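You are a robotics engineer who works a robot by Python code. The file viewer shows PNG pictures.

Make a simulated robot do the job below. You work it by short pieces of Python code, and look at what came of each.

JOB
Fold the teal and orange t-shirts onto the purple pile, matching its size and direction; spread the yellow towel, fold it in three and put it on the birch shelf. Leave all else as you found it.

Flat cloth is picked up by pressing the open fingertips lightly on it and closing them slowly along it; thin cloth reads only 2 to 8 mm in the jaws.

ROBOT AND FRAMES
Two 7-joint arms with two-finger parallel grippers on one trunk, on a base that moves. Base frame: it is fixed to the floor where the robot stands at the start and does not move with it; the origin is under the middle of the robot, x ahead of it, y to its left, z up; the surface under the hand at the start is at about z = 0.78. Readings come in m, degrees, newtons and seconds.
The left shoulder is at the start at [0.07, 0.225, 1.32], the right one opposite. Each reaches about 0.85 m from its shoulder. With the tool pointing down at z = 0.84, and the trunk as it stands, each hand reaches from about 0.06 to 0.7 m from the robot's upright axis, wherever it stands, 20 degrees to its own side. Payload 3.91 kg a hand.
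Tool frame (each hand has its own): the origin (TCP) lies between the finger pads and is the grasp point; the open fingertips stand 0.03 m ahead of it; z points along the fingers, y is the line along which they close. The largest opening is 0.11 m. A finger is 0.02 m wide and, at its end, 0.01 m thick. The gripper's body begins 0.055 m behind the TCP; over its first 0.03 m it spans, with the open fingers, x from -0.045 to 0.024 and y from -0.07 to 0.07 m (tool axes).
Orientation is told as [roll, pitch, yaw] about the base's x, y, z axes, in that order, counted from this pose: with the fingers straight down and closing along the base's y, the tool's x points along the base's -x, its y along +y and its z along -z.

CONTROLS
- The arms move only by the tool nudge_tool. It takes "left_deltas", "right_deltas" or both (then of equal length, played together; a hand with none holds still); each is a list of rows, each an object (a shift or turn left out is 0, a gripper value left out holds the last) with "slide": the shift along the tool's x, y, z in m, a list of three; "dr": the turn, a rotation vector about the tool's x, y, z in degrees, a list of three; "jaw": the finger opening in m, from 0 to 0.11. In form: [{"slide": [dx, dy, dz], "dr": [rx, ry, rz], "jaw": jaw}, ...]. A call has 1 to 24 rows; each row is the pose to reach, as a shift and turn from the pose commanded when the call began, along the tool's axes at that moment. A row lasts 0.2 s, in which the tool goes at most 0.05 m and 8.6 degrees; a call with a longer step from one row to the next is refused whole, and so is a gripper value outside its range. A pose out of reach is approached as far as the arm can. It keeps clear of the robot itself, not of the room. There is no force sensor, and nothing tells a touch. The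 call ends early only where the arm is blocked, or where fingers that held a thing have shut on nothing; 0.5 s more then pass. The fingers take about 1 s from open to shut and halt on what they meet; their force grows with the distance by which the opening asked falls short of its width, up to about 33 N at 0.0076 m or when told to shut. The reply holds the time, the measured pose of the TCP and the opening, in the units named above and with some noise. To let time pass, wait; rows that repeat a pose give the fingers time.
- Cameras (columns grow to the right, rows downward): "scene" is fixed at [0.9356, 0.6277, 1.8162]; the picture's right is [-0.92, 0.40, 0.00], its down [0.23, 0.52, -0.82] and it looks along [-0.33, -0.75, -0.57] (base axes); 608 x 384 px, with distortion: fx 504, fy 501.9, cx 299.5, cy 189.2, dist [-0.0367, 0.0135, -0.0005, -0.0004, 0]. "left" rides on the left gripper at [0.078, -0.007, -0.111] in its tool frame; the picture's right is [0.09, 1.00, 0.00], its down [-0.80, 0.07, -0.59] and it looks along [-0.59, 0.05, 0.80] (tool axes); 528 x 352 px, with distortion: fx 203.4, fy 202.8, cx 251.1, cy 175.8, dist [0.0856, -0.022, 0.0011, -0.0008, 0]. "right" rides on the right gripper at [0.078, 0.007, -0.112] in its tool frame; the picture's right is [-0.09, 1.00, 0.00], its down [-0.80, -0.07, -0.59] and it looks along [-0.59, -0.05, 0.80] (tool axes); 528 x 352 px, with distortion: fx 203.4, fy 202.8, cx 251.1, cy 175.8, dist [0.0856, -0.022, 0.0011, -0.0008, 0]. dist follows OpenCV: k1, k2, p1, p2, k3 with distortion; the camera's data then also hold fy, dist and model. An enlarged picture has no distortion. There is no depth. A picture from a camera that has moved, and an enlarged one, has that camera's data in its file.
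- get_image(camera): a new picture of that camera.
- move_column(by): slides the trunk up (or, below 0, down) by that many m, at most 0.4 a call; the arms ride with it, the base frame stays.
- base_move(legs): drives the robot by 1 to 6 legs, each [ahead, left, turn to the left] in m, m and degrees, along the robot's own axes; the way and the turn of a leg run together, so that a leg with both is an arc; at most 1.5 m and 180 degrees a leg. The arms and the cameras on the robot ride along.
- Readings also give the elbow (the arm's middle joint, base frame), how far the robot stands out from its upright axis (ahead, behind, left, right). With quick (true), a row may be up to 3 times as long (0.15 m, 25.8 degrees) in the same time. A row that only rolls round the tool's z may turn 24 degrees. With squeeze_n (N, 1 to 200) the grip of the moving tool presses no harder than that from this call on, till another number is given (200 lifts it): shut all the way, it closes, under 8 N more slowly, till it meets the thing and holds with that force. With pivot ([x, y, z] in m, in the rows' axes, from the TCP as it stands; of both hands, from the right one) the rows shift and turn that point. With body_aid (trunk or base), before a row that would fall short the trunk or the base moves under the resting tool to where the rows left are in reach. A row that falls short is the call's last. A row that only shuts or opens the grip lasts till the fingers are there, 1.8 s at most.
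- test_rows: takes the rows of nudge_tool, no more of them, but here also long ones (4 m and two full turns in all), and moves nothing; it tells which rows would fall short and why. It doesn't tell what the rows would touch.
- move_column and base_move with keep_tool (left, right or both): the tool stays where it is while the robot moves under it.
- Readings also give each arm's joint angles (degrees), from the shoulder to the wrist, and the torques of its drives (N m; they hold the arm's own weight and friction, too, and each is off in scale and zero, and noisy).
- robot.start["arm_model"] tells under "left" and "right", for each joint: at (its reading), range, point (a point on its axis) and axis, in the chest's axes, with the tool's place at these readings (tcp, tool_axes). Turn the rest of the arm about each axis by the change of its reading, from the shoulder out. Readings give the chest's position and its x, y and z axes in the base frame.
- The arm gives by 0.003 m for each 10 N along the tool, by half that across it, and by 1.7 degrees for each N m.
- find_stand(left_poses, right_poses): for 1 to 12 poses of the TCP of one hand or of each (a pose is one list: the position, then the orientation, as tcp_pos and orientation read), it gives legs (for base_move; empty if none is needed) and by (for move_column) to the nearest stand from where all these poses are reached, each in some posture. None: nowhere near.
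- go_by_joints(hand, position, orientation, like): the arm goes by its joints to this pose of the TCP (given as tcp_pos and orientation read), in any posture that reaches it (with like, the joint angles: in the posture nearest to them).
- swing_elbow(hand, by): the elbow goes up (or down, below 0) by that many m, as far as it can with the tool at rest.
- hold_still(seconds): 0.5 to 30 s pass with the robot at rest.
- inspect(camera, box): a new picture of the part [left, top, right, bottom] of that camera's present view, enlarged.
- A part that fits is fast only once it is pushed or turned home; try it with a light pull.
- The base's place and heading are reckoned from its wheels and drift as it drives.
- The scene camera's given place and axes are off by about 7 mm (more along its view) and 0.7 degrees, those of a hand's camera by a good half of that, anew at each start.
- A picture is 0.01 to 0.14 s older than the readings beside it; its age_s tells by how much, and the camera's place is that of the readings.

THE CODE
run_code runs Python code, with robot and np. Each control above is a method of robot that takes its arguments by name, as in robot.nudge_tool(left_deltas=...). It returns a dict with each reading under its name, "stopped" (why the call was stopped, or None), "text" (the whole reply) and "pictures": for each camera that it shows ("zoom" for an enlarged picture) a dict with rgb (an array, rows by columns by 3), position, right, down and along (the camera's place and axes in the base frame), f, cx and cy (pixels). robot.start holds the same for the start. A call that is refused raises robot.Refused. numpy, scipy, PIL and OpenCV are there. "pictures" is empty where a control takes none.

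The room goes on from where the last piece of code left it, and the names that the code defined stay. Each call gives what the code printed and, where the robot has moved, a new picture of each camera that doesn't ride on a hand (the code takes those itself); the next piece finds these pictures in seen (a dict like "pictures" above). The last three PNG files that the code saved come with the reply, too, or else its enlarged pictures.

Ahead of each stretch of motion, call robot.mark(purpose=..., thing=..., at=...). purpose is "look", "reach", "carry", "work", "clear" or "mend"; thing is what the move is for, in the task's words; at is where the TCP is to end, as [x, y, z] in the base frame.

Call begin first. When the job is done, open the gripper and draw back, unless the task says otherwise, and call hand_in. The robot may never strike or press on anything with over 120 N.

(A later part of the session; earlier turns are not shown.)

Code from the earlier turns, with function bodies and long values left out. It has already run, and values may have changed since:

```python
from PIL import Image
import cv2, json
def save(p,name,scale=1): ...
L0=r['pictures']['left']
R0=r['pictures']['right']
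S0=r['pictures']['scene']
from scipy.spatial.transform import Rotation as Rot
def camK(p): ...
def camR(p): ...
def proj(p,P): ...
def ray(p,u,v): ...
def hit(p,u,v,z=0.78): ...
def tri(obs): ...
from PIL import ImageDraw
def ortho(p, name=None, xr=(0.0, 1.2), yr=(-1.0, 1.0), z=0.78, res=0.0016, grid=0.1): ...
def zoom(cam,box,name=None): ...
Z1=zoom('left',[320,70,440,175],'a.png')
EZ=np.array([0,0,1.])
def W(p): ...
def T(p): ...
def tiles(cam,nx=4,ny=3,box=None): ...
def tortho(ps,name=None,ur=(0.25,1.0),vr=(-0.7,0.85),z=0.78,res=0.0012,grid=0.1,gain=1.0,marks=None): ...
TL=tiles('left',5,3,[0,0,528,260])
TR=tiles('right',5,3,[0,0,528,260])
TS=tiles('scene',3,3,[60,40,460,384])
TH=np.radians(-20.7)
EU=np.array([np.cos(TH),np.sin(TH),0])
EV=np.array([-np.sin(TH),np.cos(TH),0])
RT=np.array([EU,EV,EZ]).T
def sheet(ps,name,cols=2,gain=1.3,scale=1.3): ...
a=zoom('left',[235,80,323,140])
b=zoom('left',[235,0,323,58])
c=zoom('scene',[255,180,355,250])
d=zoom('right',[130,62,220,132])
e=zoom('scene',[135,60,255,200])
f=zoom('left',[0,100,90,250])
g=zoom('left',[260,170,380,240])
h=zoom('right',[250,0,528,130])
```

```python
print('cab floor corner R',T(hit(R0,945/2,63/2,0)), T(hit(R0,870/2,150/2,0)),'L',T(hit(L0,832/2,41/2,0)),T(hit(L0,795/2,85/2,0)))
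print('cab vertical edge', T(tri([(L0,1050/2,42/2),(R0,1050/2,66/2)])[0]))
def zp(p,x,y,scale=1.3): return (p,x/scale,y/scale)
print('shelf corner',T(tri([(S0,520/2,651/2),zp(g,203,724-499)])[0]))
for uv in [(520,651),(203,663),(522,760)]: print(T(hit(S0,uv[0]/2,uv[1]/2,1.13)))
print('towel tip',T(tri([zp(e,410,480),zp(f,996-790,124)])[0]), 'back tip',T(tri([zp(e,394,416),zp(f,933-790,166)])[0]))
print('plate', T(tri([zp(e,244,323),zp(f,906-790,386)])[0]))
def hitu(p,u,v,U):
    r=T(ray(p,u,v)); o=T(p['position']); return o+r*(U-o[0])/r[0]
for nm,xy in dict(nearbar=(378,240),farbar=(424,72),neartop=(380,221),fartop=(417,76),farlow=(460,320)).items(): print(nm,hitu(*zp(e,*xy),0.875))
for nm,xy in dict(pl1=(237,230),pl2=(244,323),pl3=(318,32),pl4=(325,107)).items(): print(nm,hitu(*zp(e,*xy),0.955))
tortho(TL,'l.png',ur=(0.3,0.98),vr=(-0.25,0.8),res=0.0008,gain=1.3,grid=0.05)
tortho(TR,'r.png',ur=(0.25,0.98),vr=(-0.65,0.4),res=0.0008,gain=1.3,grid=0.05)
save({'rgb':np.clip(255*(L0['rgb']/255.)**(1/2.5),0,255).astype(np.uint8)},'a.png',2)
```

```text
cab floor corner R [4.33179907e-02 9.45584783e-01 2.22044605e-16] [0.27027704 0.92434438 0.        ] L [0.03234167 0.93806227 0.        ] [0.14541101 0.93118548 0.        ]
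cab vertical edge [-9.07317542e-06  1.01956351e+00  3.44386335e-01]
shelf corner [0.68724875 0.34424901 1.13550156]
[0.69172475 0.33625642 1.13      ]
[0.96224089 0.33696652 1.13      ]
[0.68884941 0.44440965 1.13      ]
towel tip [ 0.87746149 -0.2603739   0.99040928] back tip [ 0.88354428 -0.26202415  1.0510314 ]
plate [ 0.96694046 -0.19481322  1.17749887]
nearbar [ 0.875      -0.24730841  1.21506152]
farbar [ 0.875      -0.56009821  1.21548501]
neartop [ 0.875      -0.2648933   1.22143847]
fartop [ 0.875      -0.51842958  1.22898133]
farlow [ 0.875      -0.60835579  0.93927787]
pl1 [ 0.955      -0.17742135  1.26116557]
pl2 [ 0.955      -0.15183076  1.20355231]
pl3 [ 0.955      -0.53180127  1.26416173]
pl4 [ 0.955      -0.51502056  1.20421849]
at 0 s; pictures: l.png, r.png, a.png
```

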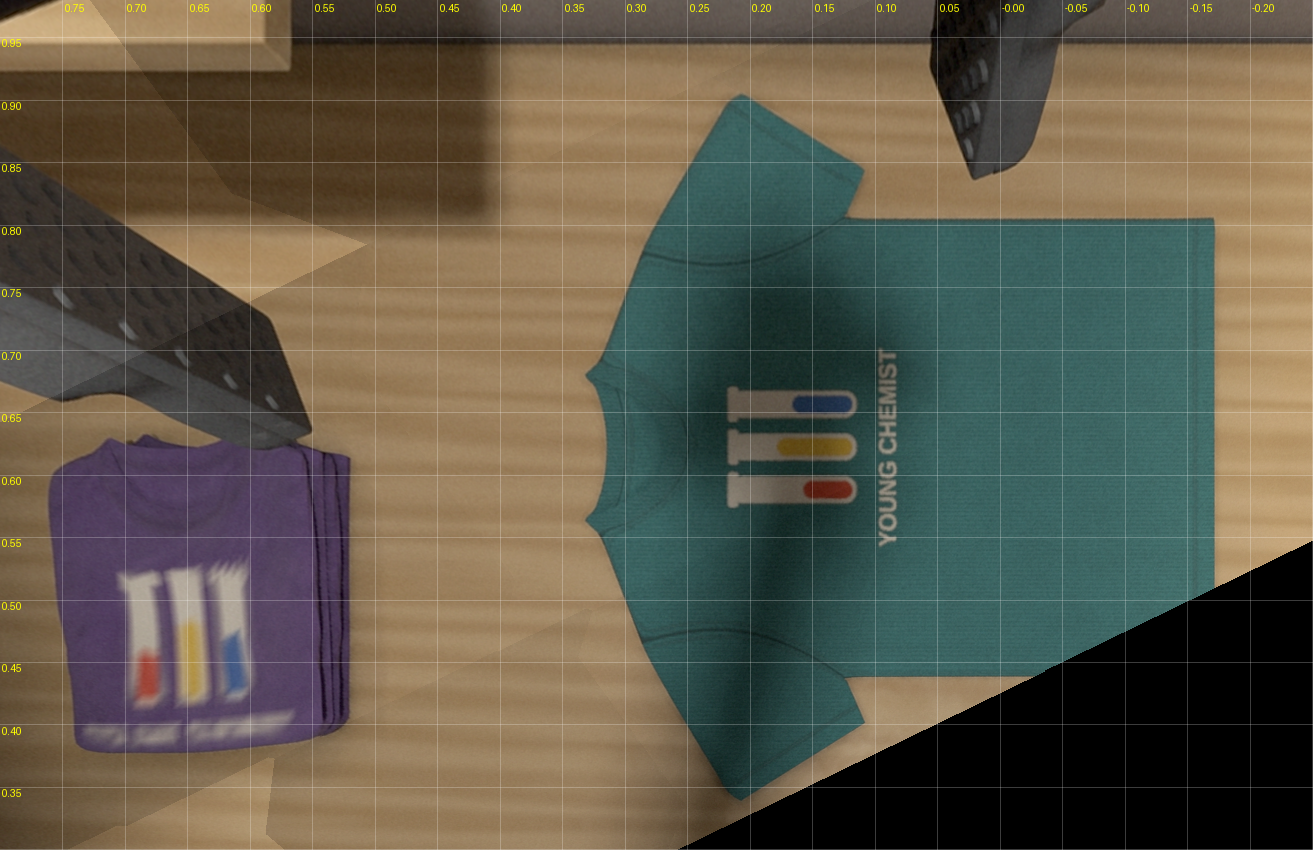

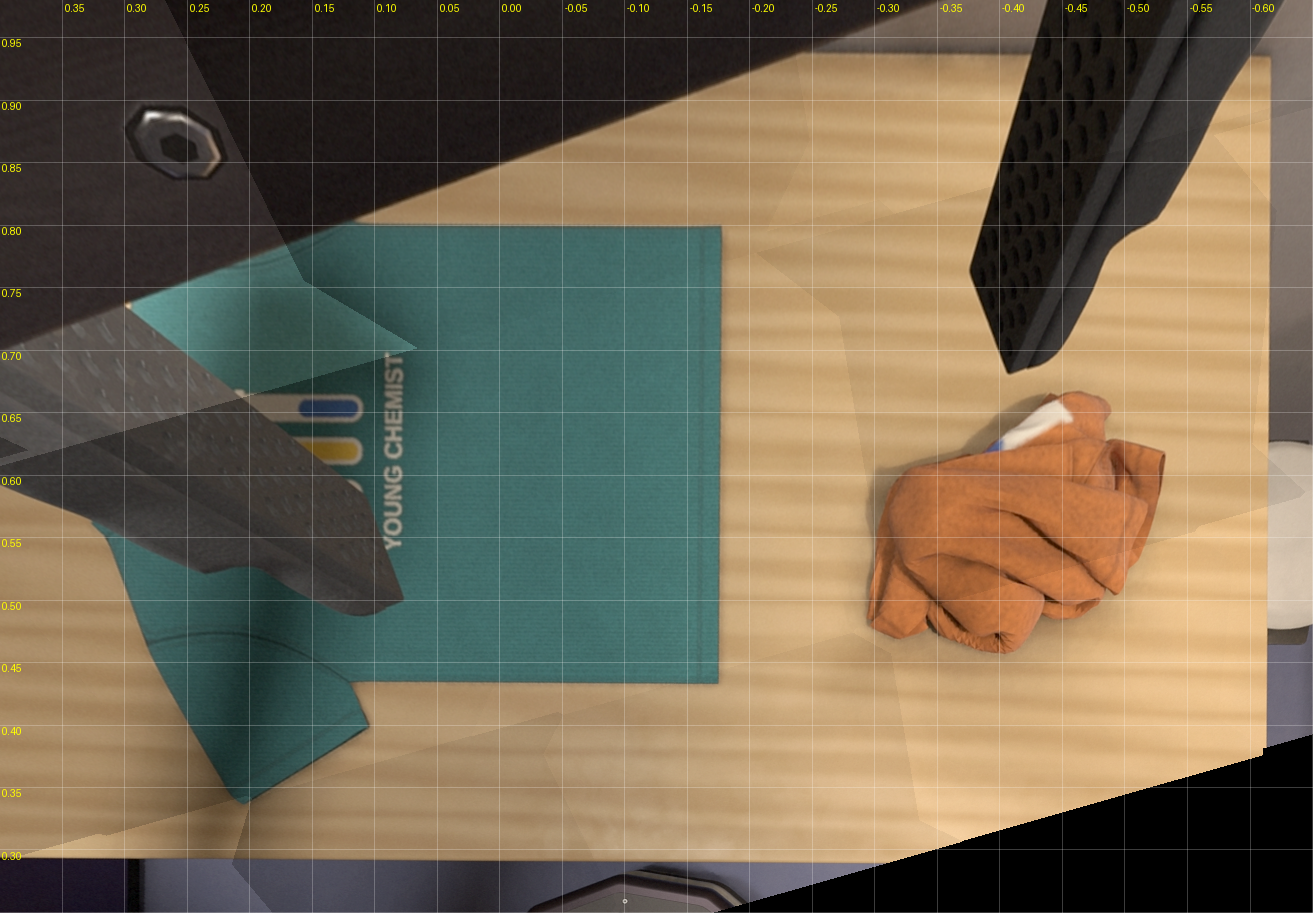

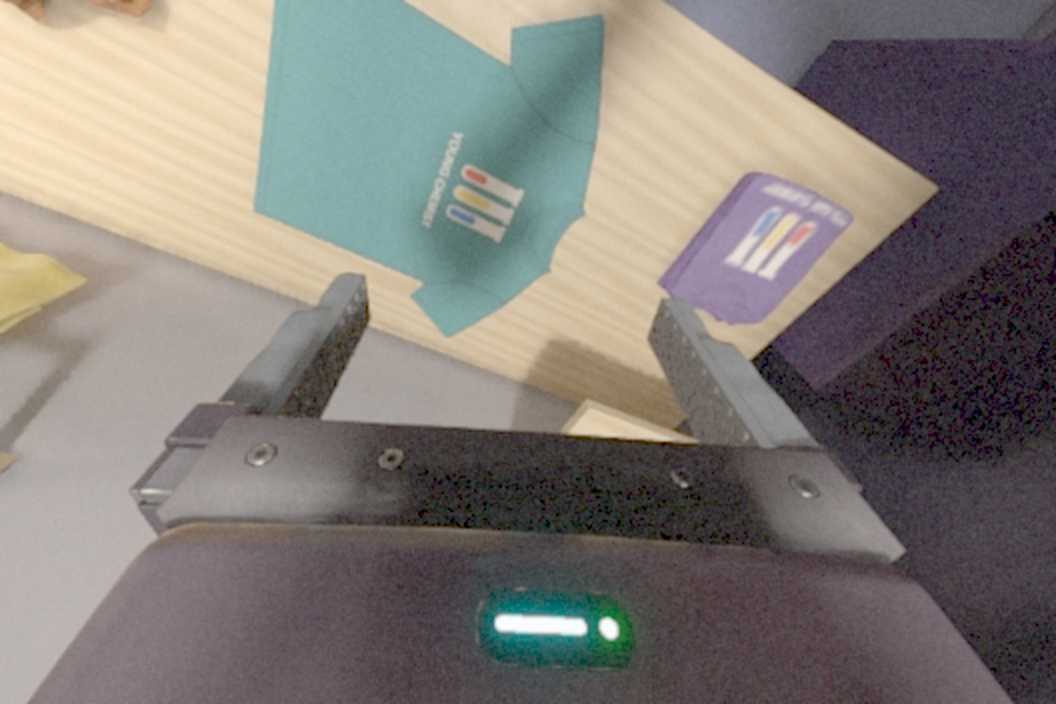

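```python
AM=robot.start['arm_model']
from scipy.optimize import least_squares
def fk(hand,q):
    m=AM[hand]; R=np.eye(3); t=np.zeros(3); pts=[]
    for i in range(7):
        a=np.array(m['axis'][i]); a=a/np.linalg.norm(a); p=np.array(m['point'][i])
        pts.append(R@p+t)
        Ri=Rot.from_rotvec(a*np.radians(q[i]-m['at'][i])).as_matrix()
        t=R@(p-Ri@p)+t; R=R@Ri
    return R@np.array(m['tcp'])+t, R@np.array(m['tool_axes']).T, np.array(pts)
R0M=np.diag([-1.,1,-1])
def ori2R(o): return Rot.from_euler('xyz',o,degrees=True).as_matrix()@R0M
def R2ori(R): return Rot.from_matrix(R@R0M).as_euler('xyz',degrees=True)
def Rt(yaw=0,tu=0,tv=0):
    # tool rotation in table axes: yaw, then fingers lean toward +u by tu and toward +v by tv
    return Rot.from_euler('x',tv,degrees=True).as_matrix()@Rot.from_euler('y',-tu,degrees=True).as_matrix()@Rot.from_euler('z',yaw,degrees=True).as_matrix()@R0M
def ik(hand,p,R,q0,w=0.0,qref=None):
    rg=np.array(AM[hand]['range'])
    qref=q0 if qref is None else qref
    def f(q):
        P,Q,_=fk(hand,q)
        return np.r_[(P-p)*100,Rot.from_matrix(Q@R.T).as_rotvec()*30,w*(q-qref)/100]
    s=least_squares(f,np.clip(q0,rg[:,0]+1,rg[:,1]-1),bounds=(rg[:,0],rg[:,1]),max_nfev=60)
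    return s.x,np.linalg.norm(s.fun[:6])
def sols(hand,p,R,n=25,seed=0):
    rg=np.array(AM[hand]['range']); rs=np.random.RandomState(seed); out=[]
    for k in range(n):
        q,e=ik(hand,p,R,rs.uniform(rg[:,0],rg[:,1]),w=0.0)
        if e<0.05: out.append(q)
    return out
for hand in ('left','right'):
    print(hand,'zero',np.round(fk(hand,np.zeros(7))[2],3).tolist(),np.round(fk(hand,np.zeros(7))[0],3),np.round(fk(hand,np.zeros(7))[1],2).tolist())
import time
t0=time.time()
st=np.array([0.09,0.08,1.27])
for hand,p,yaw in (('left',[0.72,0.29,0.81],-90),('left',[0.72,0.29,0.81],90),('right',[0.72,-0.155,0.81],90),('right',[0.72,-0.155,0.81],-90)):
    S=sols(hand,np.array(p)-st,Rt(yaw),n=12)
    print(hand,yaw)
    for q in sorted(S,key=lambda q:q[0]): print('  ',np.round(q),np.round(fk(hand,q)[2][3]+st,2))
print(time.time()-t0)
```

```text
left zero [[0.066, 0.157, 0.0], [0.066, 0.227, -0.0], [0.067, 0.227, -0.09], [0.087, 0.227, -0.3], [0.068, 0.226, -0.585], [0.068, 0.226, -0.66], [0.068, 0.226, -0.715]] [ 0.069  0.226 -0.85 ] [[-1.0, 0.0, 0.0], [0.0, 1.0, -0.0], [-0.0, -0.0, -1.0]]
right zero [[0.066, -0.153, 0.001], [0.066, -0.223, 0.001], [0.067, -0.223, -0.089], [0.087, -0.223, -0.299], [0.068, -0.224, -0.584], [0.068, -0.224, -0.659], [0.068, -0.224, -0.714]] [ 0.069 -0.224 -0.849] [[-1.0, -0.0, 0.0], [0.0, 1.0, -0.0], [-0.0, -0.0, -1.0]]
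left -90
   [ 42.   3.  -2.  41. -27. -83. -63.] [0.37 0.32 1.06]
   [ 44.   4.  -4.  38. -35. -81. -55.] [0.38 0.33 1.07]
   [ 58.   8. -26.  18. -59. -59. -27.] [0.42 0.34 1.13]
   [ 66.   5. -40.   6. -62. -45. -22.] [0.44 0.32 1.16]
   [ 68.   4. -43.   2. -61. -42. -23.] [0.44 0.31 1.17]
   [ 72.  -1. 128.   9.  62.  33. 158.] [0.44 0.32 1.17]
   [ 72.  -2. 128.  11.  62.  32. 157.] [0.44 0.31 1.17]
   [  73.   -1. -129.   11.  -62.   32.   26.] [0.44 0.29 1.17]
   [ 80.  -8. 140.  30.  49.  35. 140.] [0.45 0.28 1.2 ]
left 90
   [ 40.   0.  -1.  45. -11. -85. 102.] [0.36 0.31 1.05]
   [ 40.   1.  -1.  44. -15. -84. 106.] [0.37 0.31 1.05]
   [ 46.  -8.   4.  35.  43. -78.  51.] [0.39 0.27 1.08]
   [ 48.  -9.   7.  32.  47. -75.  46.] [0.39 0.26 1.09]
   [  73.   -1. -129.   12.  -61.   31. -153.] [0.44 0.29 1.17]
   [  73.   -1. -129.   12.  -61.   31. -153.] [0.44 0.29 1.17]
   [  79.    5. -139.   29.  -51.   34. -138.] [0.45 0.32 1.2 ]
right 90
   [ 43.   5.  -0.  40. -30. -82. -63.] [ 0.37 -0.17  1.06]
   [ 49.   9.  -9.  30. -49. -73. -43.] [ 0.4  -0.19  1.09]
   [ 59.  10. -25.  17. -59. -58. -29.] [ 0.42 -0.19  1.13]
   [ 66.   8. -40.   5. -62. -45. -25.] [ 0.44 -0.17  1.16]
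   [ 67.   6. -41.   2. -61. -43. -26.] [ 0.44 -0.16  1.17]
   [ 72.   1. 129.  10.  62.  33. 154.] [ 0.44 -0.16  1.17]
   [ 73.  -0. 129.  12.  61.  31. 153.] [ 0.44 -0.16  1.17]
   [  73.    3. -128.   12.  -61.   31.   24.] [ 0.44 -0.14  1.17]
   [ 76.  -4. 132.  22.  56.  32. 146.] [ 0.45 -0.14  1.19]
right -90
   [ 40.   1.   1.  45.   1. -85.  88.] [ 0.36 -0.15  1.05]
   [ 40.   3.   1.  44. -17. -84. 104.] [ 0.37 -0.16  1.06]
   [ 45.  -5.   4.  37.  37. -80.  54.] [ 0.38 -0.12  1.07]
   [ 48.  -6.   8.  32.  46. -76.  44.] [ 0.39 -0.11  1.09]
   [  73.    2. -128.   12.  -61.   32. -156.] [ 0.44 -0.14  1.17]
   [  73.    2. -128.   12.  -61.   31. -156.] [ 0.44 -0.14  1.17]
   [  80.    8. -140.   30.  -49.   35. -139.] [ 0.45 -0.17  1.2 ]
1.167177438735962
at 0 s; pictures: none, as the robot has not moved
```

```python
from scipy.spatial.transform import Slerp
OFF=np.zeros(3)   # base point = RT@table + OFF (corrected after base moves)
def W(p): return np.asarray(p,float)@RT.T+OFF
def T(p): return (np.asarray(p,float)-OFF)@RT
def hitu(p,u,v,U):
    r=ray(p,u,v)@RT; o=T(p['position']); return o+r*(U-o[0])/r[0]
LAST=robot.start
CMD={}
def meas(h,r=None):
    r=r or LAST
    return T(r[h+'_tcp_pos']), RT.T@ori2R(r[h+'_orientation'])
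def sync(hs=('left','right')):
    for h in hs: CMD[h]=meas(h)
JAW={'left':0.11,'right':0.11}
def show(r=None):
    r=r or LAST
    for h in ('left','right'):
        p,R=meas(h,r)
        s='%s tcp %s z-axis %s x-axis %s w %.4f q %s elbow %s'%(h,np.round(p,4),np.round(R[:,2],2),np.round(R[:,0],2),r[h+'_width'],np.round(r[h+'_joint angles']).astype(int).tolist(),np.round(T(r[h+'_elbow']),2))
        if h in CMD: s+=' err(mm) %s'%np.round((p-CMD[h][0])*1000,1)
        print(s)
    b=r['robot x, y, heading']; print('base',np.round(T([b[0],b[1],0])[:2],3),round(b[2]-np.degrees(TH),1),'chest z',r['chest position'][2],'t',r['clock'],'stopped',r['stopped'])
def leg_to(u,v,hd):
    b=LAST['robot x, y, heading']; tgt=W([u,v,0])[:2]; th=np.radians(hd)+TH-np.radians(b[2]); a=np.radians(b[2])+th/2
    d=tgt-np.array(b[:2]); s=np.sinc(th/2/np.pi)
    return [float((d[0]*np.cos(a)+d[1]*np.sin(a))/s),float((-d[0]*np.sin(a)+d[1]*np.cos(a))/s),float(np.degrees(th))]
sync(); show()
st=np.array([0.09,0.07,1.26])
for hand,p,yaw in (('left',[0.55,0.24,0.98],-90),('right',[0.55,-0.157,0.98],90)):
    q1,e=ik(hand,np.array(p)-st,Rt(yaw,15),np.array([30,10,0,80,0,-85,yaw]),w=0.02)
    q0=np.array(robot.start[hand+'_joint angles'])
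    print(hand,np.round(q1),e)
    for s in np.linspace(0,1,9):
        P,Q,pts=fk(hand,q0+(q1-q0)*s); print('   ',np.round(P+st,2),np.round(Q[:,2],2),np.round(pts[3]+st,2))
print(leg_to(0.09,0.07,0))
```

```text
left tcp [0.4931 0.1384 1.3739] z-axis [-0.  0. -1.] x-axis [-0.94 -0.35  0.  ] w 0.1099 q [156, -14, -146, 67, -25, 85, -168] elbow [0.14 0.2  1.58] err(mm) [0. 0. 0.]
right tcp [ 0.3849 -0.221   1.3144] z-axis [-0.  0. -1.] x-axis [-0.93 -0.36  0.  ] w 0.1099 q [26, 142, 7, 129, -84, 60, 123] elbow [ 0.13 -0.39  1.54] err(mm) [0. 0. 0.]
base [ 0.001 -0.   ] 20.5 chest z 1.3198 t 0.0 stopped None
left [   6.    4.  -12.  121.    4. -112.  -81.] 5.762177326056631e-06
    [0.59 0.03 1.32] [ 0. -0. -1.] [0.29 0.21 1.52]
    [ 0.56 -0.09  1.17] [-0.1  -0.26 -0.96] [0.36 0.22 1.47]
    [ 0.47 -0.21  1.12] [-0.22 -0.61 -0.76] [0.42 0.23 1.39]
    [ 0.41 -0.29  1.18] [-0.2  -0.9  -0.37] [0.45 0.24 1.31]
    [ 0.43 -0.29  1.28] [ 0.08 -1.    0.  ] [0.45 0.25 1.22]
    [ 0.54 -0.21  1.32] [ 0.52 -0.85  0.1 ] [0.43 0.26 1.13]
    [ 0.64 -0.07  1.26] [ 0.83 -0.53 -0.18] [0.37 0.28 1.05]
    [0.65 0.09 1.11] [ 0.74 -0.2  -0.64] [0.3  0.29 1.  ]
    [0.55 0.24 0.98] [ 0.26  0.   -0.97] [0.21 0.31 0.96]
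right [  5. -23.   3. 115.  84. -69. 172.] 10.466203065175575
    [ 0.36 -0.27  1.26] [ 0.  0. -1.] [ 0.07 -0.34  1.48]
    [ 0.47 -0.22  1.24] [ 0.3  0.3 -0.9] [ 0.11 -0.41  1.41]
    [ 0.55 -0.15  1.27] [ 0.55  0.64 -0.53] [ 0.16 -0.45  1.32]
    [ 0.61 -0.14  1.36] [0.7  0.71 0.06] [ 0.19 -0.45  1.22]
    [ 0.64 -0.21  1.41] [0.77 0.35 0.53] [ 0.22 -0.41  1.12]
    [ 0.65 -0.32  1.37] [ 0.8  -0.23  0.55] [ 0.23 -0.34  1.04]
    [ 0.64 -0.39  1.22] [ 0.77 -0.63  0.09] [ 0.23 -0.25  0.98]
    [ 0.61 -0.33  1.03] [ 0.65 -0.54 -0.53] [ 0.22 -0.14  0.97]
    [ 0.56 -0.16  0.91] [ 0.5  -0.02 -0.86] [ 0.2  -0.04  0.99]
[0.10021003848514427, 0.053821975251484, -20.5]
at 0 s; pictures: none, as the robot has not moved
```

```python
def upd(r):
    global LAST
    LAST=r; return r
def mark(purpose,thing,at): robot.mark(purpose=purpose,thing=thing,at=[float(x) for x in W(at)])
def stand():
    c=T(LAST['chest position']); A=RT.T@np.array(LAST['chest axes']).T
    return c,A
def ikT(hand,p,R,q0=None,w=0.02):
    c,A=stand()
    q0=np.array(LAST[hand+'_joint angles']) if q0 is None else np.array(q0,float)
    return ik(hand,A.T@(np.array(p)-c),A.T@R,q0,w=w)
def gbj(hand,p,R,like):
    r=upd(robot.go_by_joints(hand=hand,position=[float(x) for x in W(p)],orientation=[float(x) for x in R2ori(RT@R)],like=[float(x) for x in like]))
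    CMD[hand]=(np.array(p,float),R); return r
mark('reach','teal t-shirt',[0.72,-0.157,0.81])
upd(robot.base_move(legs=[leg_to(0.09,0.07,0)])); sync(); show()
upd(robot.move_column(by=-0.05)); sync(); show()
p=[0.64,-0.157,0.94]; R=Rt(90,12)
q,e=ikT('right',p,R,[30,10,0,80,0,-85,-90]); print(np.round(q),e)
try:
    gbj('right',p,R,q); show()
except robot.Refused as ex: print('refused',ex)
```

```text
left tcp [0.6006 0.0306 1.3733] z-axis [-0.01  0.   -1.  ] x-axis [-1.   -0.01  0.01] w 0.1099 q [156, -14, -146, 67, -25, 85, -168] elbow [0.29 0.21 1.58] err(mm) [0. 0. 0.]
right tcp [ 0.3741 -0.2692  1.3142] z-axis [-0.    0.01 -1.  ] x-axis [-1.   -0.01  0.  ] w 0.1099 q [26, 142, 7, 129, -84, 60, 123] elbow [ 0.08 -0.34  1.54] err(mm) [0. 0. 0.]
base [0.088 0.071] 0.4 chest z 1.3198 t 2.1 stopped None
left tcp [0.5993 0.031  1.3242] z-axis [-0.  0. -1.] x-axis [-1.   -0.01  0.  ] w 0.1099 q [156, -14, -147, 67, -24, 85, -168] elbow [0.29 0.21 1.53] err(mm) [0. 0. 0.]
right tcp [ 0.3733 -0.2689  1.2654] z-axis [-0.    0.01 -1.  ] x-axis [-1.   -0.01  0.  ] w 0.1099 q [26, 142, 7, 128, -84, 60, 122] elbow [ 0.08 -0.34  1.49] err(mm) [0. 0. 0.]
base [0.088 0.071] 0.4 chest z 1.2696 t 3.3 stopped None
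[  17.    0.    1.   98.    1. -103.  -91.] 3.4283942075504583e-06
left tcp [0.5995 0.0305 1.3235] z-axis [-0.  0. -1.] x-axis [-1.   -0.01  0.  ] w 0.1099 q [156, -14, -146, 67, -25, 85, -168] elbow [0.29 0.21 1.53] err(mm) [ 0.2 -0.6 -0.7]
right tcp [ 0.6405 -0.1566  0.9402] z-axis [ 0.2   0.   -0.98] x-axis [-0. -1. -0.] w 0.1099 q [17, 0, 1, 100, 0, -104, -91] elbow [ 0.27 -0.15  0.99] err(mm) [0.5 0.4 0.2]
base [0.088 0.071] 0.4 chest z 1.27 t 9.1 stopped None
at 9 s; pictures: scene
```

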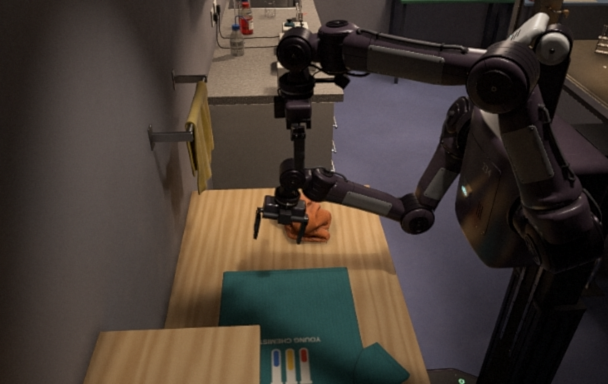

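```python
TL1=tiles('left',5,3,[0,0,528,230])
L1=robot.get_image(camera='left')['pictures']['left']
mark('reach','teal t-shirt',[0.72,0.295,0.81])
p=[0.60,0.26,0.95]; R=Rt(-90,15)
q,e=ikT('left',p,R,[20,5,0,90,0,-100,-90]); print(np.round(q),e)
try:
    gbj('left',p,R,q); show()
except robot.Refused as ex: print('refused',ex)
TL2=tiles('left',5,3,[0,0,528,230]); TR2=tiles('right',5,3,[0,0,528,230])
tortho(TL1,'a.png',gain=1.3,grid=0.05)
tortho(TL2,'l.png',ur=(0.3,0.98),vr=(-0.3,0.5),res=0.0008,gain=1.3,grid=0.05)
tortho(TR2,'r.png',ur=(0.3,0.98),vr=(-0.45,0.35),res=0.0008,gain=1.3,grid=0.05)
```

```text
[  10.    1.   -7.  109.    2. -104.  -85.] 2.9100624342411268e-06
left tcp [0.5999 0.2601 0.9498] z-axis [ 0.26 -0.   -0.97] x-axis [ 0.  1. -0.] w 0.1099 q [9, 2, -8, 110, 4, -104, -86] elbow [0.23 0.3  0.98] err(mm) [-0.1  0.1 -0.2]
right tcp [ 0.64   -0.1559  0.9405] z-axis [ 0.2   0.   -0.98] x-axis [-0. -1. -0.] w 0.1099 q [16, 0, 1, 100, 0, -104, -91] elbow [ 0.26 -0.15  0.99] err(mm) [0.  1.1 0.5]
base [0.088 0.071] 0.4 chest z 1.2701 t 16.3 stopped None
at 16 s; pictures: scene, a.png, l.png, r.png
```

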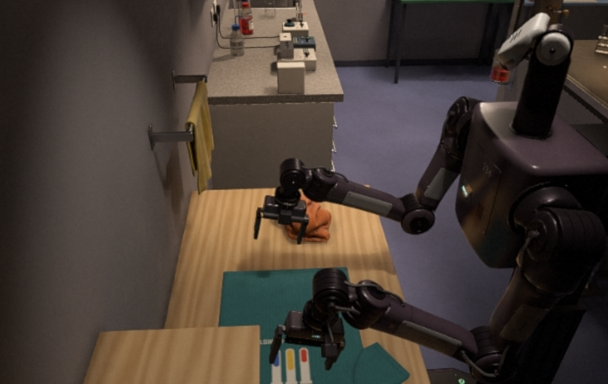

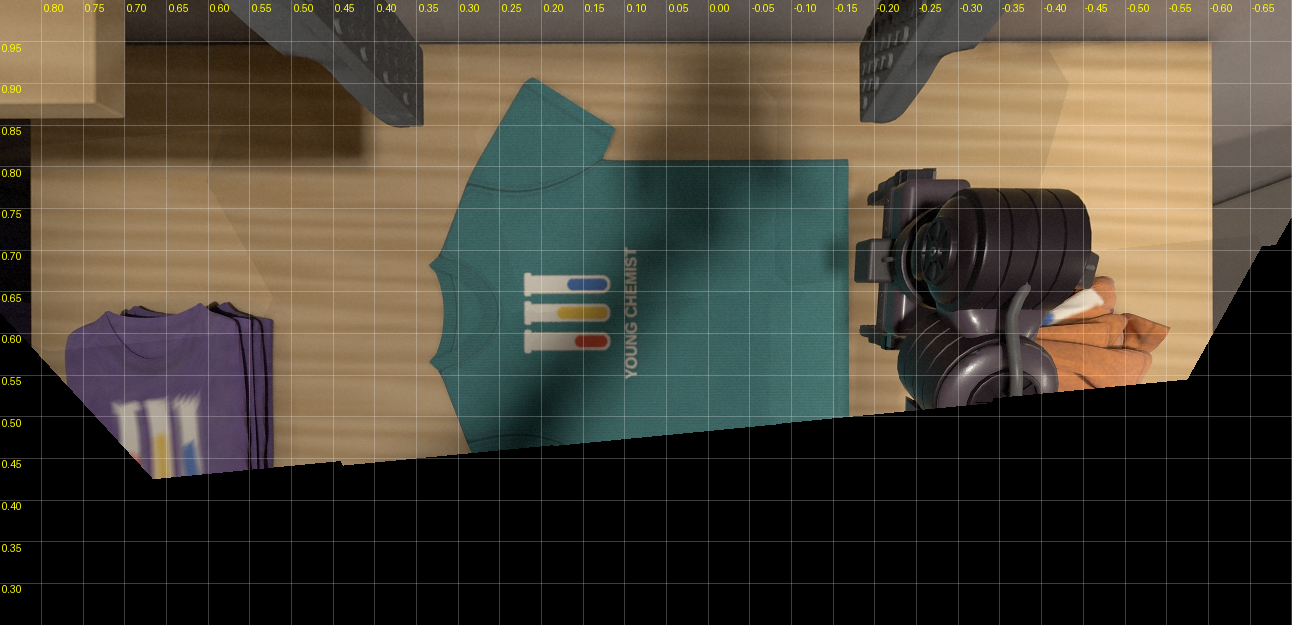

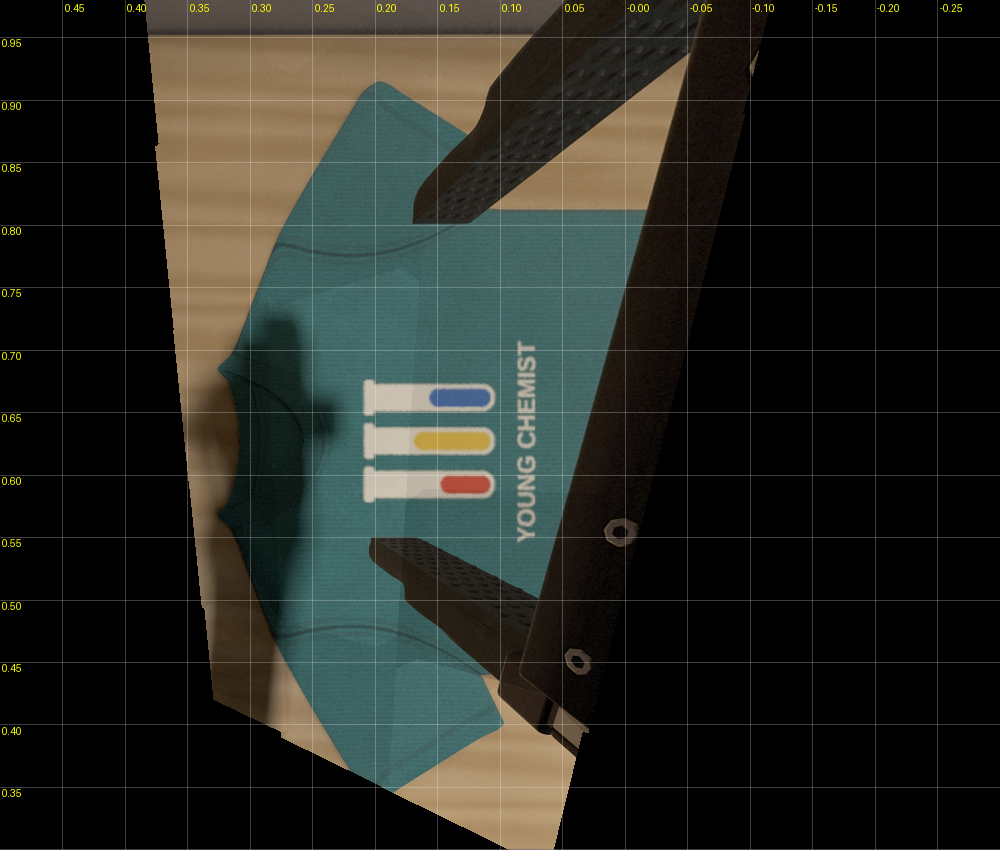

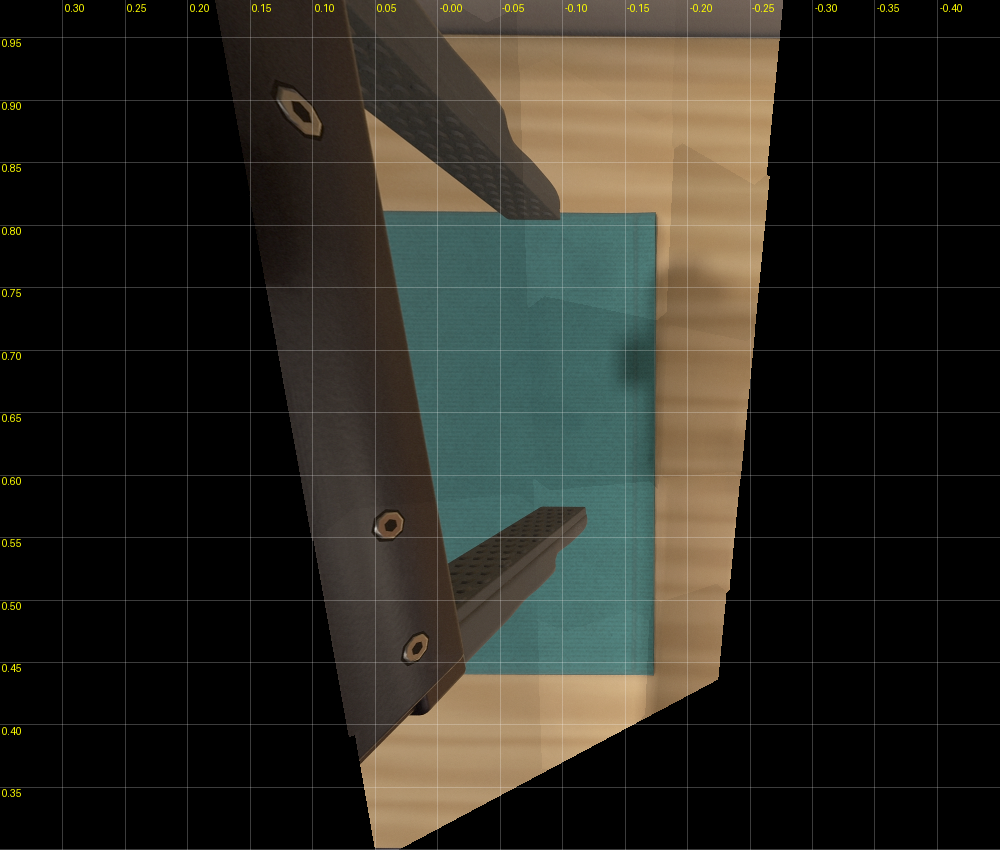

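```python
from scipy.interpolate import PchipInterpolator
def rows_from(h,poses):
    p0,R0=CMD[h]; out=[]
    for p,R,j in poses:
        out.append({'slide':[float(x) for x in R0.T@(p-p0)],'dr':[float(x) for x in np.degrees(Rot.from_matrix(R0.T@R).as_rotvec())],'jaw':float(np.clip(j,0,0.11))})
    return out
def plan(paths,speed=0.04,rot=7.5,nmin=1,ease=True):
    # paths: hand -> list of (p,R,jaw), same number for each hand; None keeps the value
    cur={}; K=None
    for h,w in paths.items():
        ps=[CMD[h][0]];Rs=[CMD[h][1]];js=[JAW[h]]
        for p,R,j in w:
            ps.append(ps[-1] if p is None else np.array(p,float)); Rs.append(Rs[-1] if R is None else R); js.append(js[-1] if j is None else j)
        cur[h]=(np.array(ps),Rot.from_matrix(np.array(Rs)),np.array(js)); K=len(ps)
    dt=np.zeros(K-1)
    for h,(ps,Rs,js) in cur.items():
        d=np.linalg.norm(np.diff(ps,axis=0),axis=1)/speed
        a=np.degrees((Rs[:-1].inv()*Rs[1:]).magnitude())/rot
        dt=np.maximum(dt,np.maximum(np.maximum(d,a),np.abs(np.diff(js))/0.025))
    t=np.r_[0,np.cumsum(np.maximum(dt,0.05))]
    n=max(nmin,int(np.ceil(t[-1]))+(1 if ease and t[-1]>2 else 0))
    while True:
        wgt=np.ones(n)
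        if ease and n>=4: wgt[0]=0.5; wgt[-1]=0.5
        s=np.cumsum(wgt)/wgt.sum()*t[-1]; s[-1]=t[-1]; s=np.minimum(s,t[-1])
        out={};ok=True
        for h,(ps,Rs,js) in cur.items():
            P=PchipInterpolator(t,ps)(s) if K>2 else ps[0]+np.outer(s/t[-1],ps[1]-ps[0])
            Q=Slerp(t,Rs)(s); J=np.interp(s,t,js)
            out[h]=[(P[i],Q[i].as_matrix(),J[i]) for i in range(n)]
            PP=np.vstack([ps[0],P]); QQ=Rot.concatenate([Rs[0],Q])
            if np.linalg.norm(np.diff(PP,axis=0),axis=1).max()>0.0485 or np.degrees((QQ[:-1].inv()*QQ[1:]).magnitude()).max()>8.3: ok=False
        if ok: return out
        n+=1
def play(seq,verbose=True,**kw):
    n=len(next(iter(seq.values()))); k=int(np.ceil(n/24)); i=0
    for c in range(k):
        m=int(np.ceil((n-i)/(k-c)))
        args={h+'_deltas':rows_from(h,s[i:i+m]) for h,s in seq.items()}
        r=upd(robot.nudge_tool(**args,**kw))
        for h,s in seq.items(): CMD[h]=(s[i+m-1][0].copy(),s[i+m-1][1].copy()); JAW[h]=s[i+m-1][2]
        i+=m
        bad=r['stopped'] or max(np.linalg.norm(meas(h)[0]-CMD[h][0]) for h in seq)>0.012
        if bad:
            print('!! STOP',r['text'][:600]); show(); sync(list(seq)); raise RuntimeError('stopped')
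    if verbose: show()
    return r
def move(left=None,right=None,speed=0.04,rot=7.5,nmin=1,ease=True,verbose=True,**kw):
    paths={h:w for h,w in (('left',left),('right',right)) if w is not None}
    return play(plan(paths,speed,rot,nmin,ease),verbose,**kw)
def test(left=None,right=None):
    args={}
    for h,w in (('left',left),('right',right)):
        if w is None: continue
        p,R,j=CMD[h][0],CMD[h][1],JAW[h]; s=[]
        for a,b,c in w:
            p=p if a is None else np.array(a,float); R=R if b is None else b; j=j if c is None else c; s.append((p,R,j))
        args[h+'_deltas']=rows_from(h,s)
    r=robot.test_rows(**args); print(r['text']); return r
def force(h,r=None):
    r=r or LAST; q=np.array(r[h+'_joint angles'],float); P,_,_=fk(h,q)
    J=np.array([(fk(h,q+np.eye(7)[i]*0.1)[0]-P)/np.radians(0.1) for i in range(7)])
    return J,np.array(r[h+'_joint torques'])
mark('reach','teal t-shirt',[0.722,0.287,0.81])
move(left=[([0.71,0.285,0.86],Rt(-90),0.045),([0.722,0.287,0.822],None,None)],right=[([0.715,-0.158,0.86],Rt(90),0.045),([0.722,-0.158,0.822],None,None)])
print(LAST['left_joint torques'],LAST['right_joint torques'])
a=zoom('left',[190,110,330,200]); b=zoom('right',[190,110,330,200]); 
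sheet([a,b],'a.png')
```

```text
left tcp [0.7216 0.2863 0.8222] z-axis [-0.  0. -1.] x-axis [0. 1. 0.] w 0.0448 q [38, -1, -1, 50, 0, -88, -89] elbow [0.36 0.29 1.05] err(mm) [-0.4 -0.7  0.2]
right tcp [ 0.7215 -0.1566  0.8226] z-axis [-0.  0. -1.] x-axis [ 0. -1. -0.] w 0.0451 q [37, 0, 1, 52, -1, -89, -90] elbow [ 0.36 -0.15  1.04] err(mm) [-0.5  1.4  0.6]
base [0.088 0.071] 0.4 chest z 1.2701 t 18.0 stopped None
[16.42, -0.96, 0.12, 9.63, 0.06, 0.19, 0.21] [17.45, 1.08, -0.08, 9.13, 0.08, 0.1, -0.02]
at 18 s; pictures: scene, a.png
```

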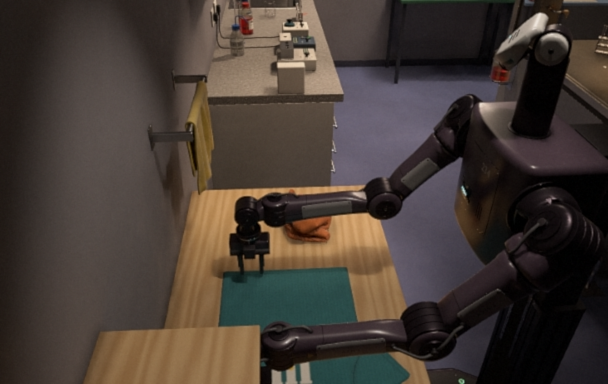

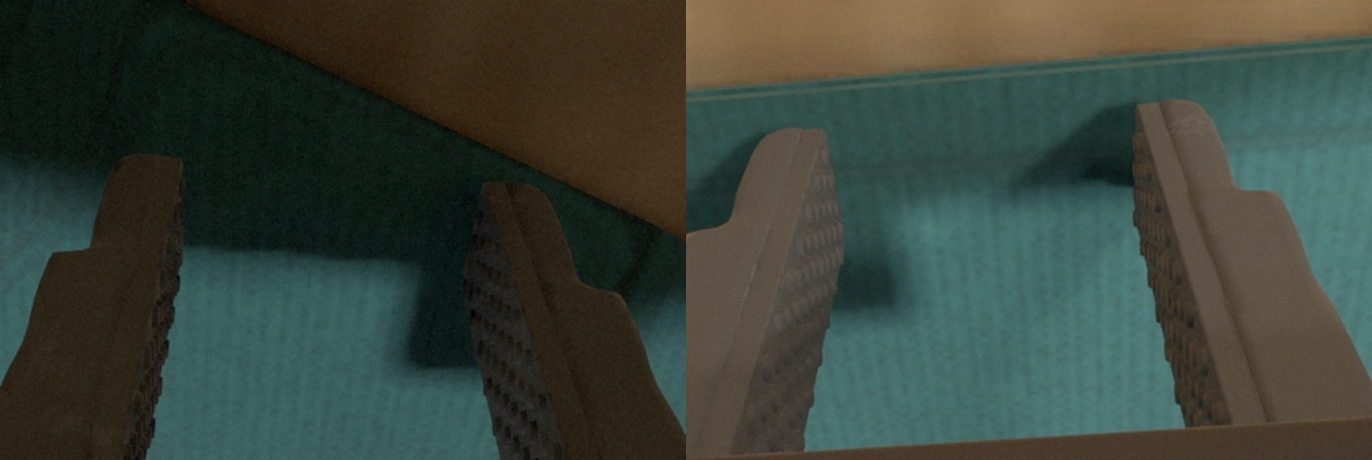

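```python
def tq(h): return np.array(LAST[h+'_joint torques'])
base={h:tq(h) for h in ('left','right')}
def fz(h,b):
    J,t=force(h); d=t-b; jz=J[:,2]; return float(-(jz@d)/(jz@jz))
for z in (0.817,0.814,0.812,0.810,0.808):
    move(left=[([0.722,0.287,z],None,None)],right=[([0.722,-0.158,z],None,None)],verbose=False)
    F={h:fz(h,base[h]) for h in base}
    print(z,[(round(meas(h)[0][2],4),round(F[h],1)) for h in base],tq('left')[[0,3]],tq('right')[[0,3]])
    if min(F.values())>5 or max(F.values())>12: break
a=zoom('left',[190,110,330,200]); b=zoom('right',[190,110,330,200]); 
sheet([a,b],'a.png')
```

```text
0.817 [(np.float64(0.8169), -0.9), (np.float64(0.8171), -0.2)] [17.14  9.66] [17.49  9.27]
0.814 [(np.float64(0.8136), -1.7), (np.float64(0.8141), -0.3)] [17.72  9.64] [17.74  9.01]
0.812 [(np.float64(0.8124), 0.2), (np.float64(0.8131), 2.1)] [16.86  8.69] [16.54  8.  ]
0.81 [(np.float64(0.8119), 2.6), (np.float64(0.8126), 3.7)] [15.45  7.96] [15.93  6.95]
0.808 [(np.float64(0.8117), 5.3), (np.float64(0.8125), 6.3)] [14.17  6.6 ] [14.43  6.06]
at 21 s; pictures: scene, a.png
```

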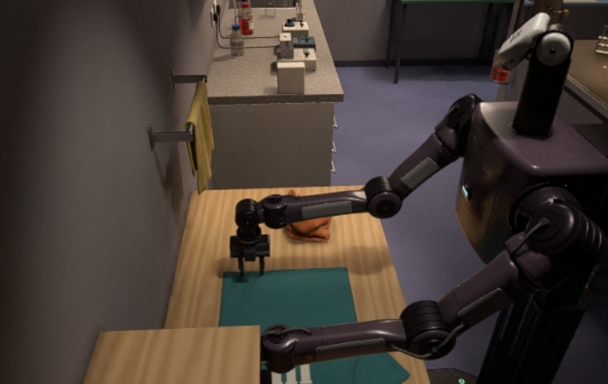

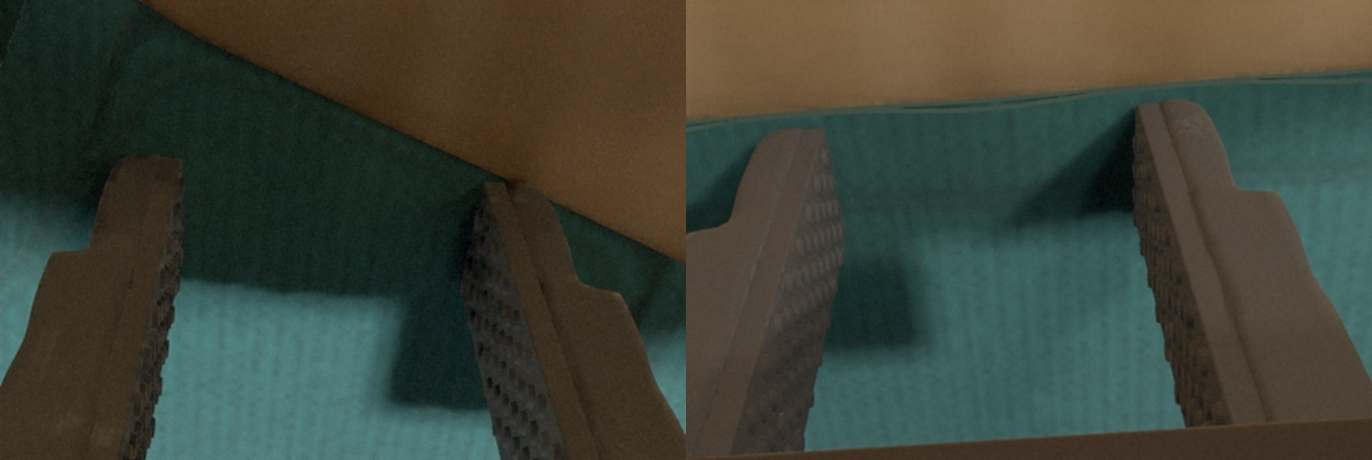

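```python
def close(hs=('left','right'),n=7,**kw):
    seq={h:[(CMD[h][0],CMD[h][1],max(0,JAW[h]*(1-(i+1)/n))) for i in range(n)]+[(CMD[h][0],CMD[h][1],0)]*1 for h in hs}
    return play(seq,**kw)
close()
a=zoom('left',[170,90,350,210]); b=zoom('right',[170,90,350,210]); 
c=robot.get_image(camera='left')['pictures']['left']; d=robot.get_image(camera='right')['pictures']['right']
sheet([a,b,c,d],'a.png')
```

```text
left tcp [0.7229 0.2866 0.8119] z-axis [ 0.01 -0.   -1.  ] x-axis [ 0.  1. -0.] w 0.0056 q [39, -1, -1, 47, 0, -86, -89] elbow [0.36 0.29 1.05] err(mm) [ 0.9 -0.4  3.9]
right tcp [ 0.7231 -0.1575  0.8126] z-axis [ 0. -0. -1.] x-axis [ 0. -1.  0.] w 0.0070 q [38, 1, 0, 48, -1, -86, -89] elbow [ 0.36 -0.15  1.05] err(mm) [1.1 0.5 4.6]
base [0.088 0.071] 0.4 chest z 1.2702 t 30.1 stopped None
at 30 s; pictures: scene, a.png
```

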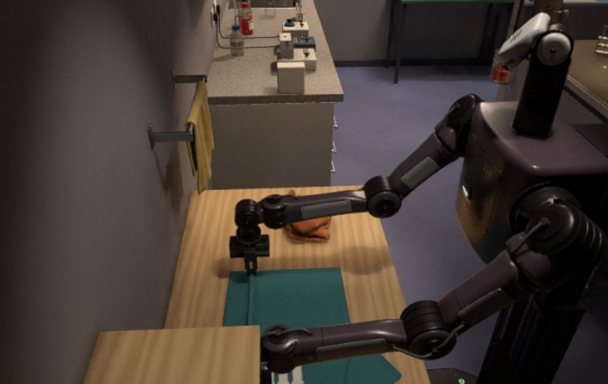

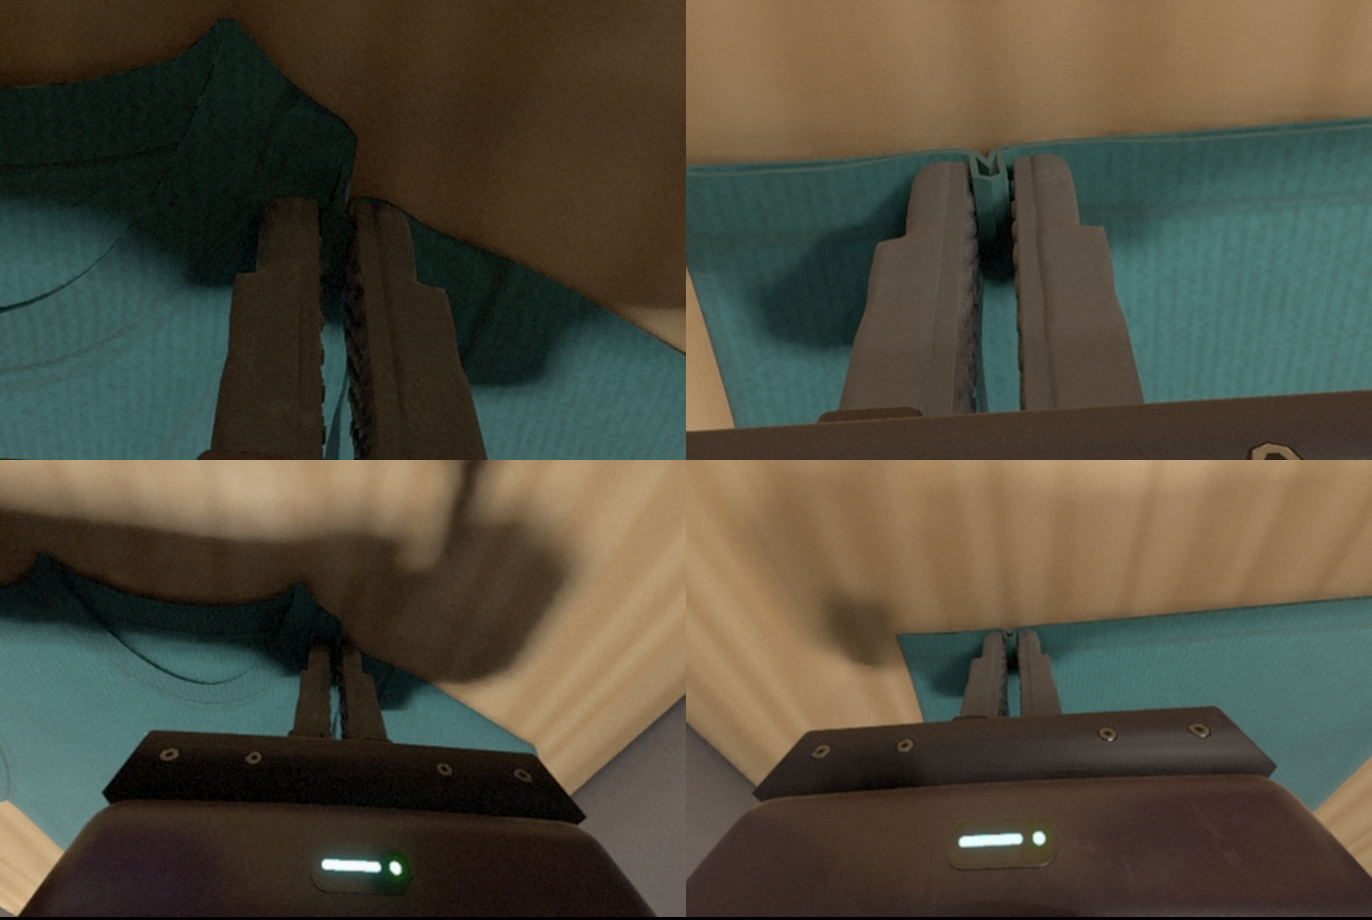

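```python
def tipP(tip,R): return np.array(tip,float)-0.03*R[:,2]
def two(way,vl,vr,yl=-90,yr=90,jaw=None):
    L=[];Rr=[]
    for u,dv,z,tu in way:
        a=Rt(yl,tu); b=Rt(yr,tu)
        L.append((tipP([u,vl+dv,z],a),a,jaw)); Rr.append((tipP([u,vr+dv,z],b),b,jaw))
    return dict(left=L,right=Rr)
way=[(0.715,-0.02,0.83,6),(0.70,-0.06,0.92,18),(0.72,-0.075,1.05,33),(0.79,-0.075,1.175,45)]
mark('work','teal t-shirt',[0.77,0.21,1.2])
pp=two(way,0.289,-0.160)
test(**pp)
move(**pp,speed=0.035)
a=robot.get_image(camera='left')['pictures']['left']; b=robot.get_image(camera='right')['pictures']['right']
c=zoom('scene',[140,100,420,384])
sheet([a,b,c],'a.png')
```

```text
every row is in reach
left tcp [0.7692 0.2144 1.1963] z-axis [ 0.71 -0.   -0.71] x-axis [-0.  1. -0.] w 0.0033 q [46, 0, -14, 94, 4, -95, -81] elbow [0.39 0.29 1.08] err(mm) [0.4 0.4 0.1]
right tcp [ 0.7685 -0.2353  1.1963] z-axis [ 0.71  0.   -0.71] x-axis [ 0. -1.  0.] w 0.0033 q [46, 0, 14, 95, -4, -95, -100] elbow [ 0.39 -0.16  1.08] err(mm) [-0.3 -0.3  0.1]
base [0.088 0.071] 0.4 chest z 1.27 t 34.1 stopped None
at 35 s; pictures: scene, a.png
```

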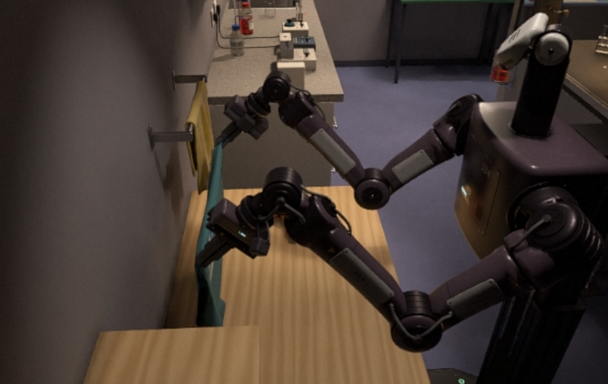

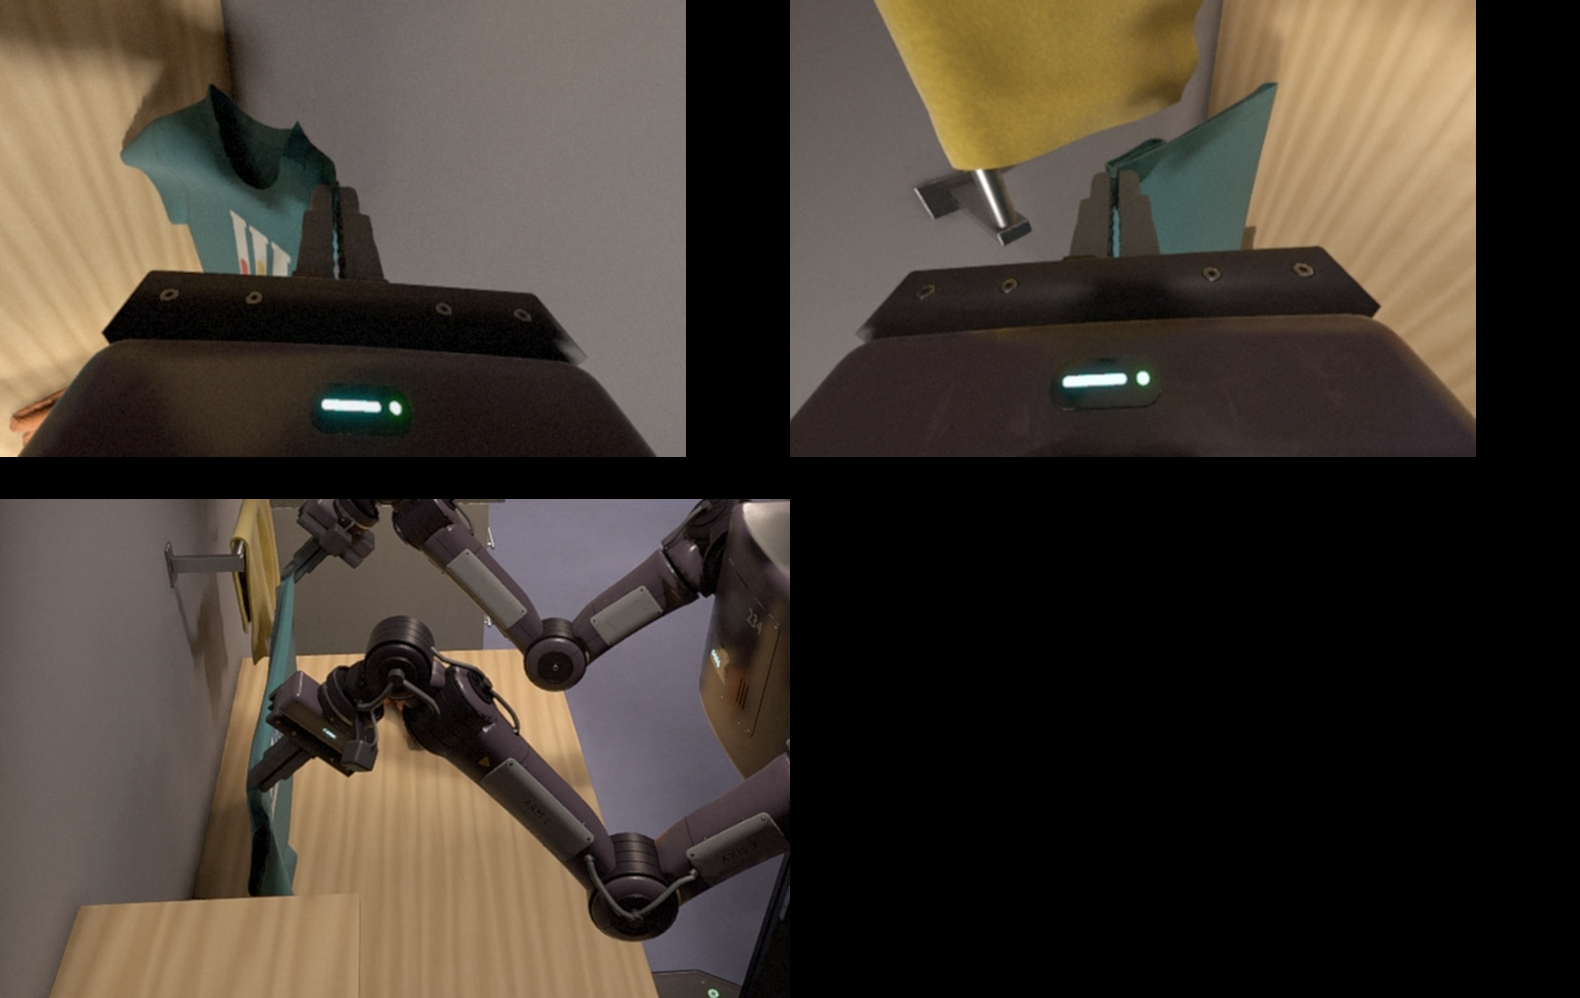

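```python
for z in (0.78,0.80,0.82): print(T(hit(a,122/1.3,155/1.3,z)),T(hit(a,172/1.3,223/1.3,z+0.06)))
d=zoom('left',[70,50,200,200]); e2=zoom('scene',[170,250,260,340])
sheet([d,e2],'a.png',gain=1.6,scale=1.5)
```

```text
[0.76171217 0.10809853 0.78      ] [0.78232918 0.00685464 0.84      ]
[0.7585224  0.11562115 0.8       ] [0.77773377 0.02014265 0.86      ]
[0.75533264 0.12314378 0.82      ] [0.77313836 0.03343066 0.88      ]
at 36 s; pictures: a.png
```

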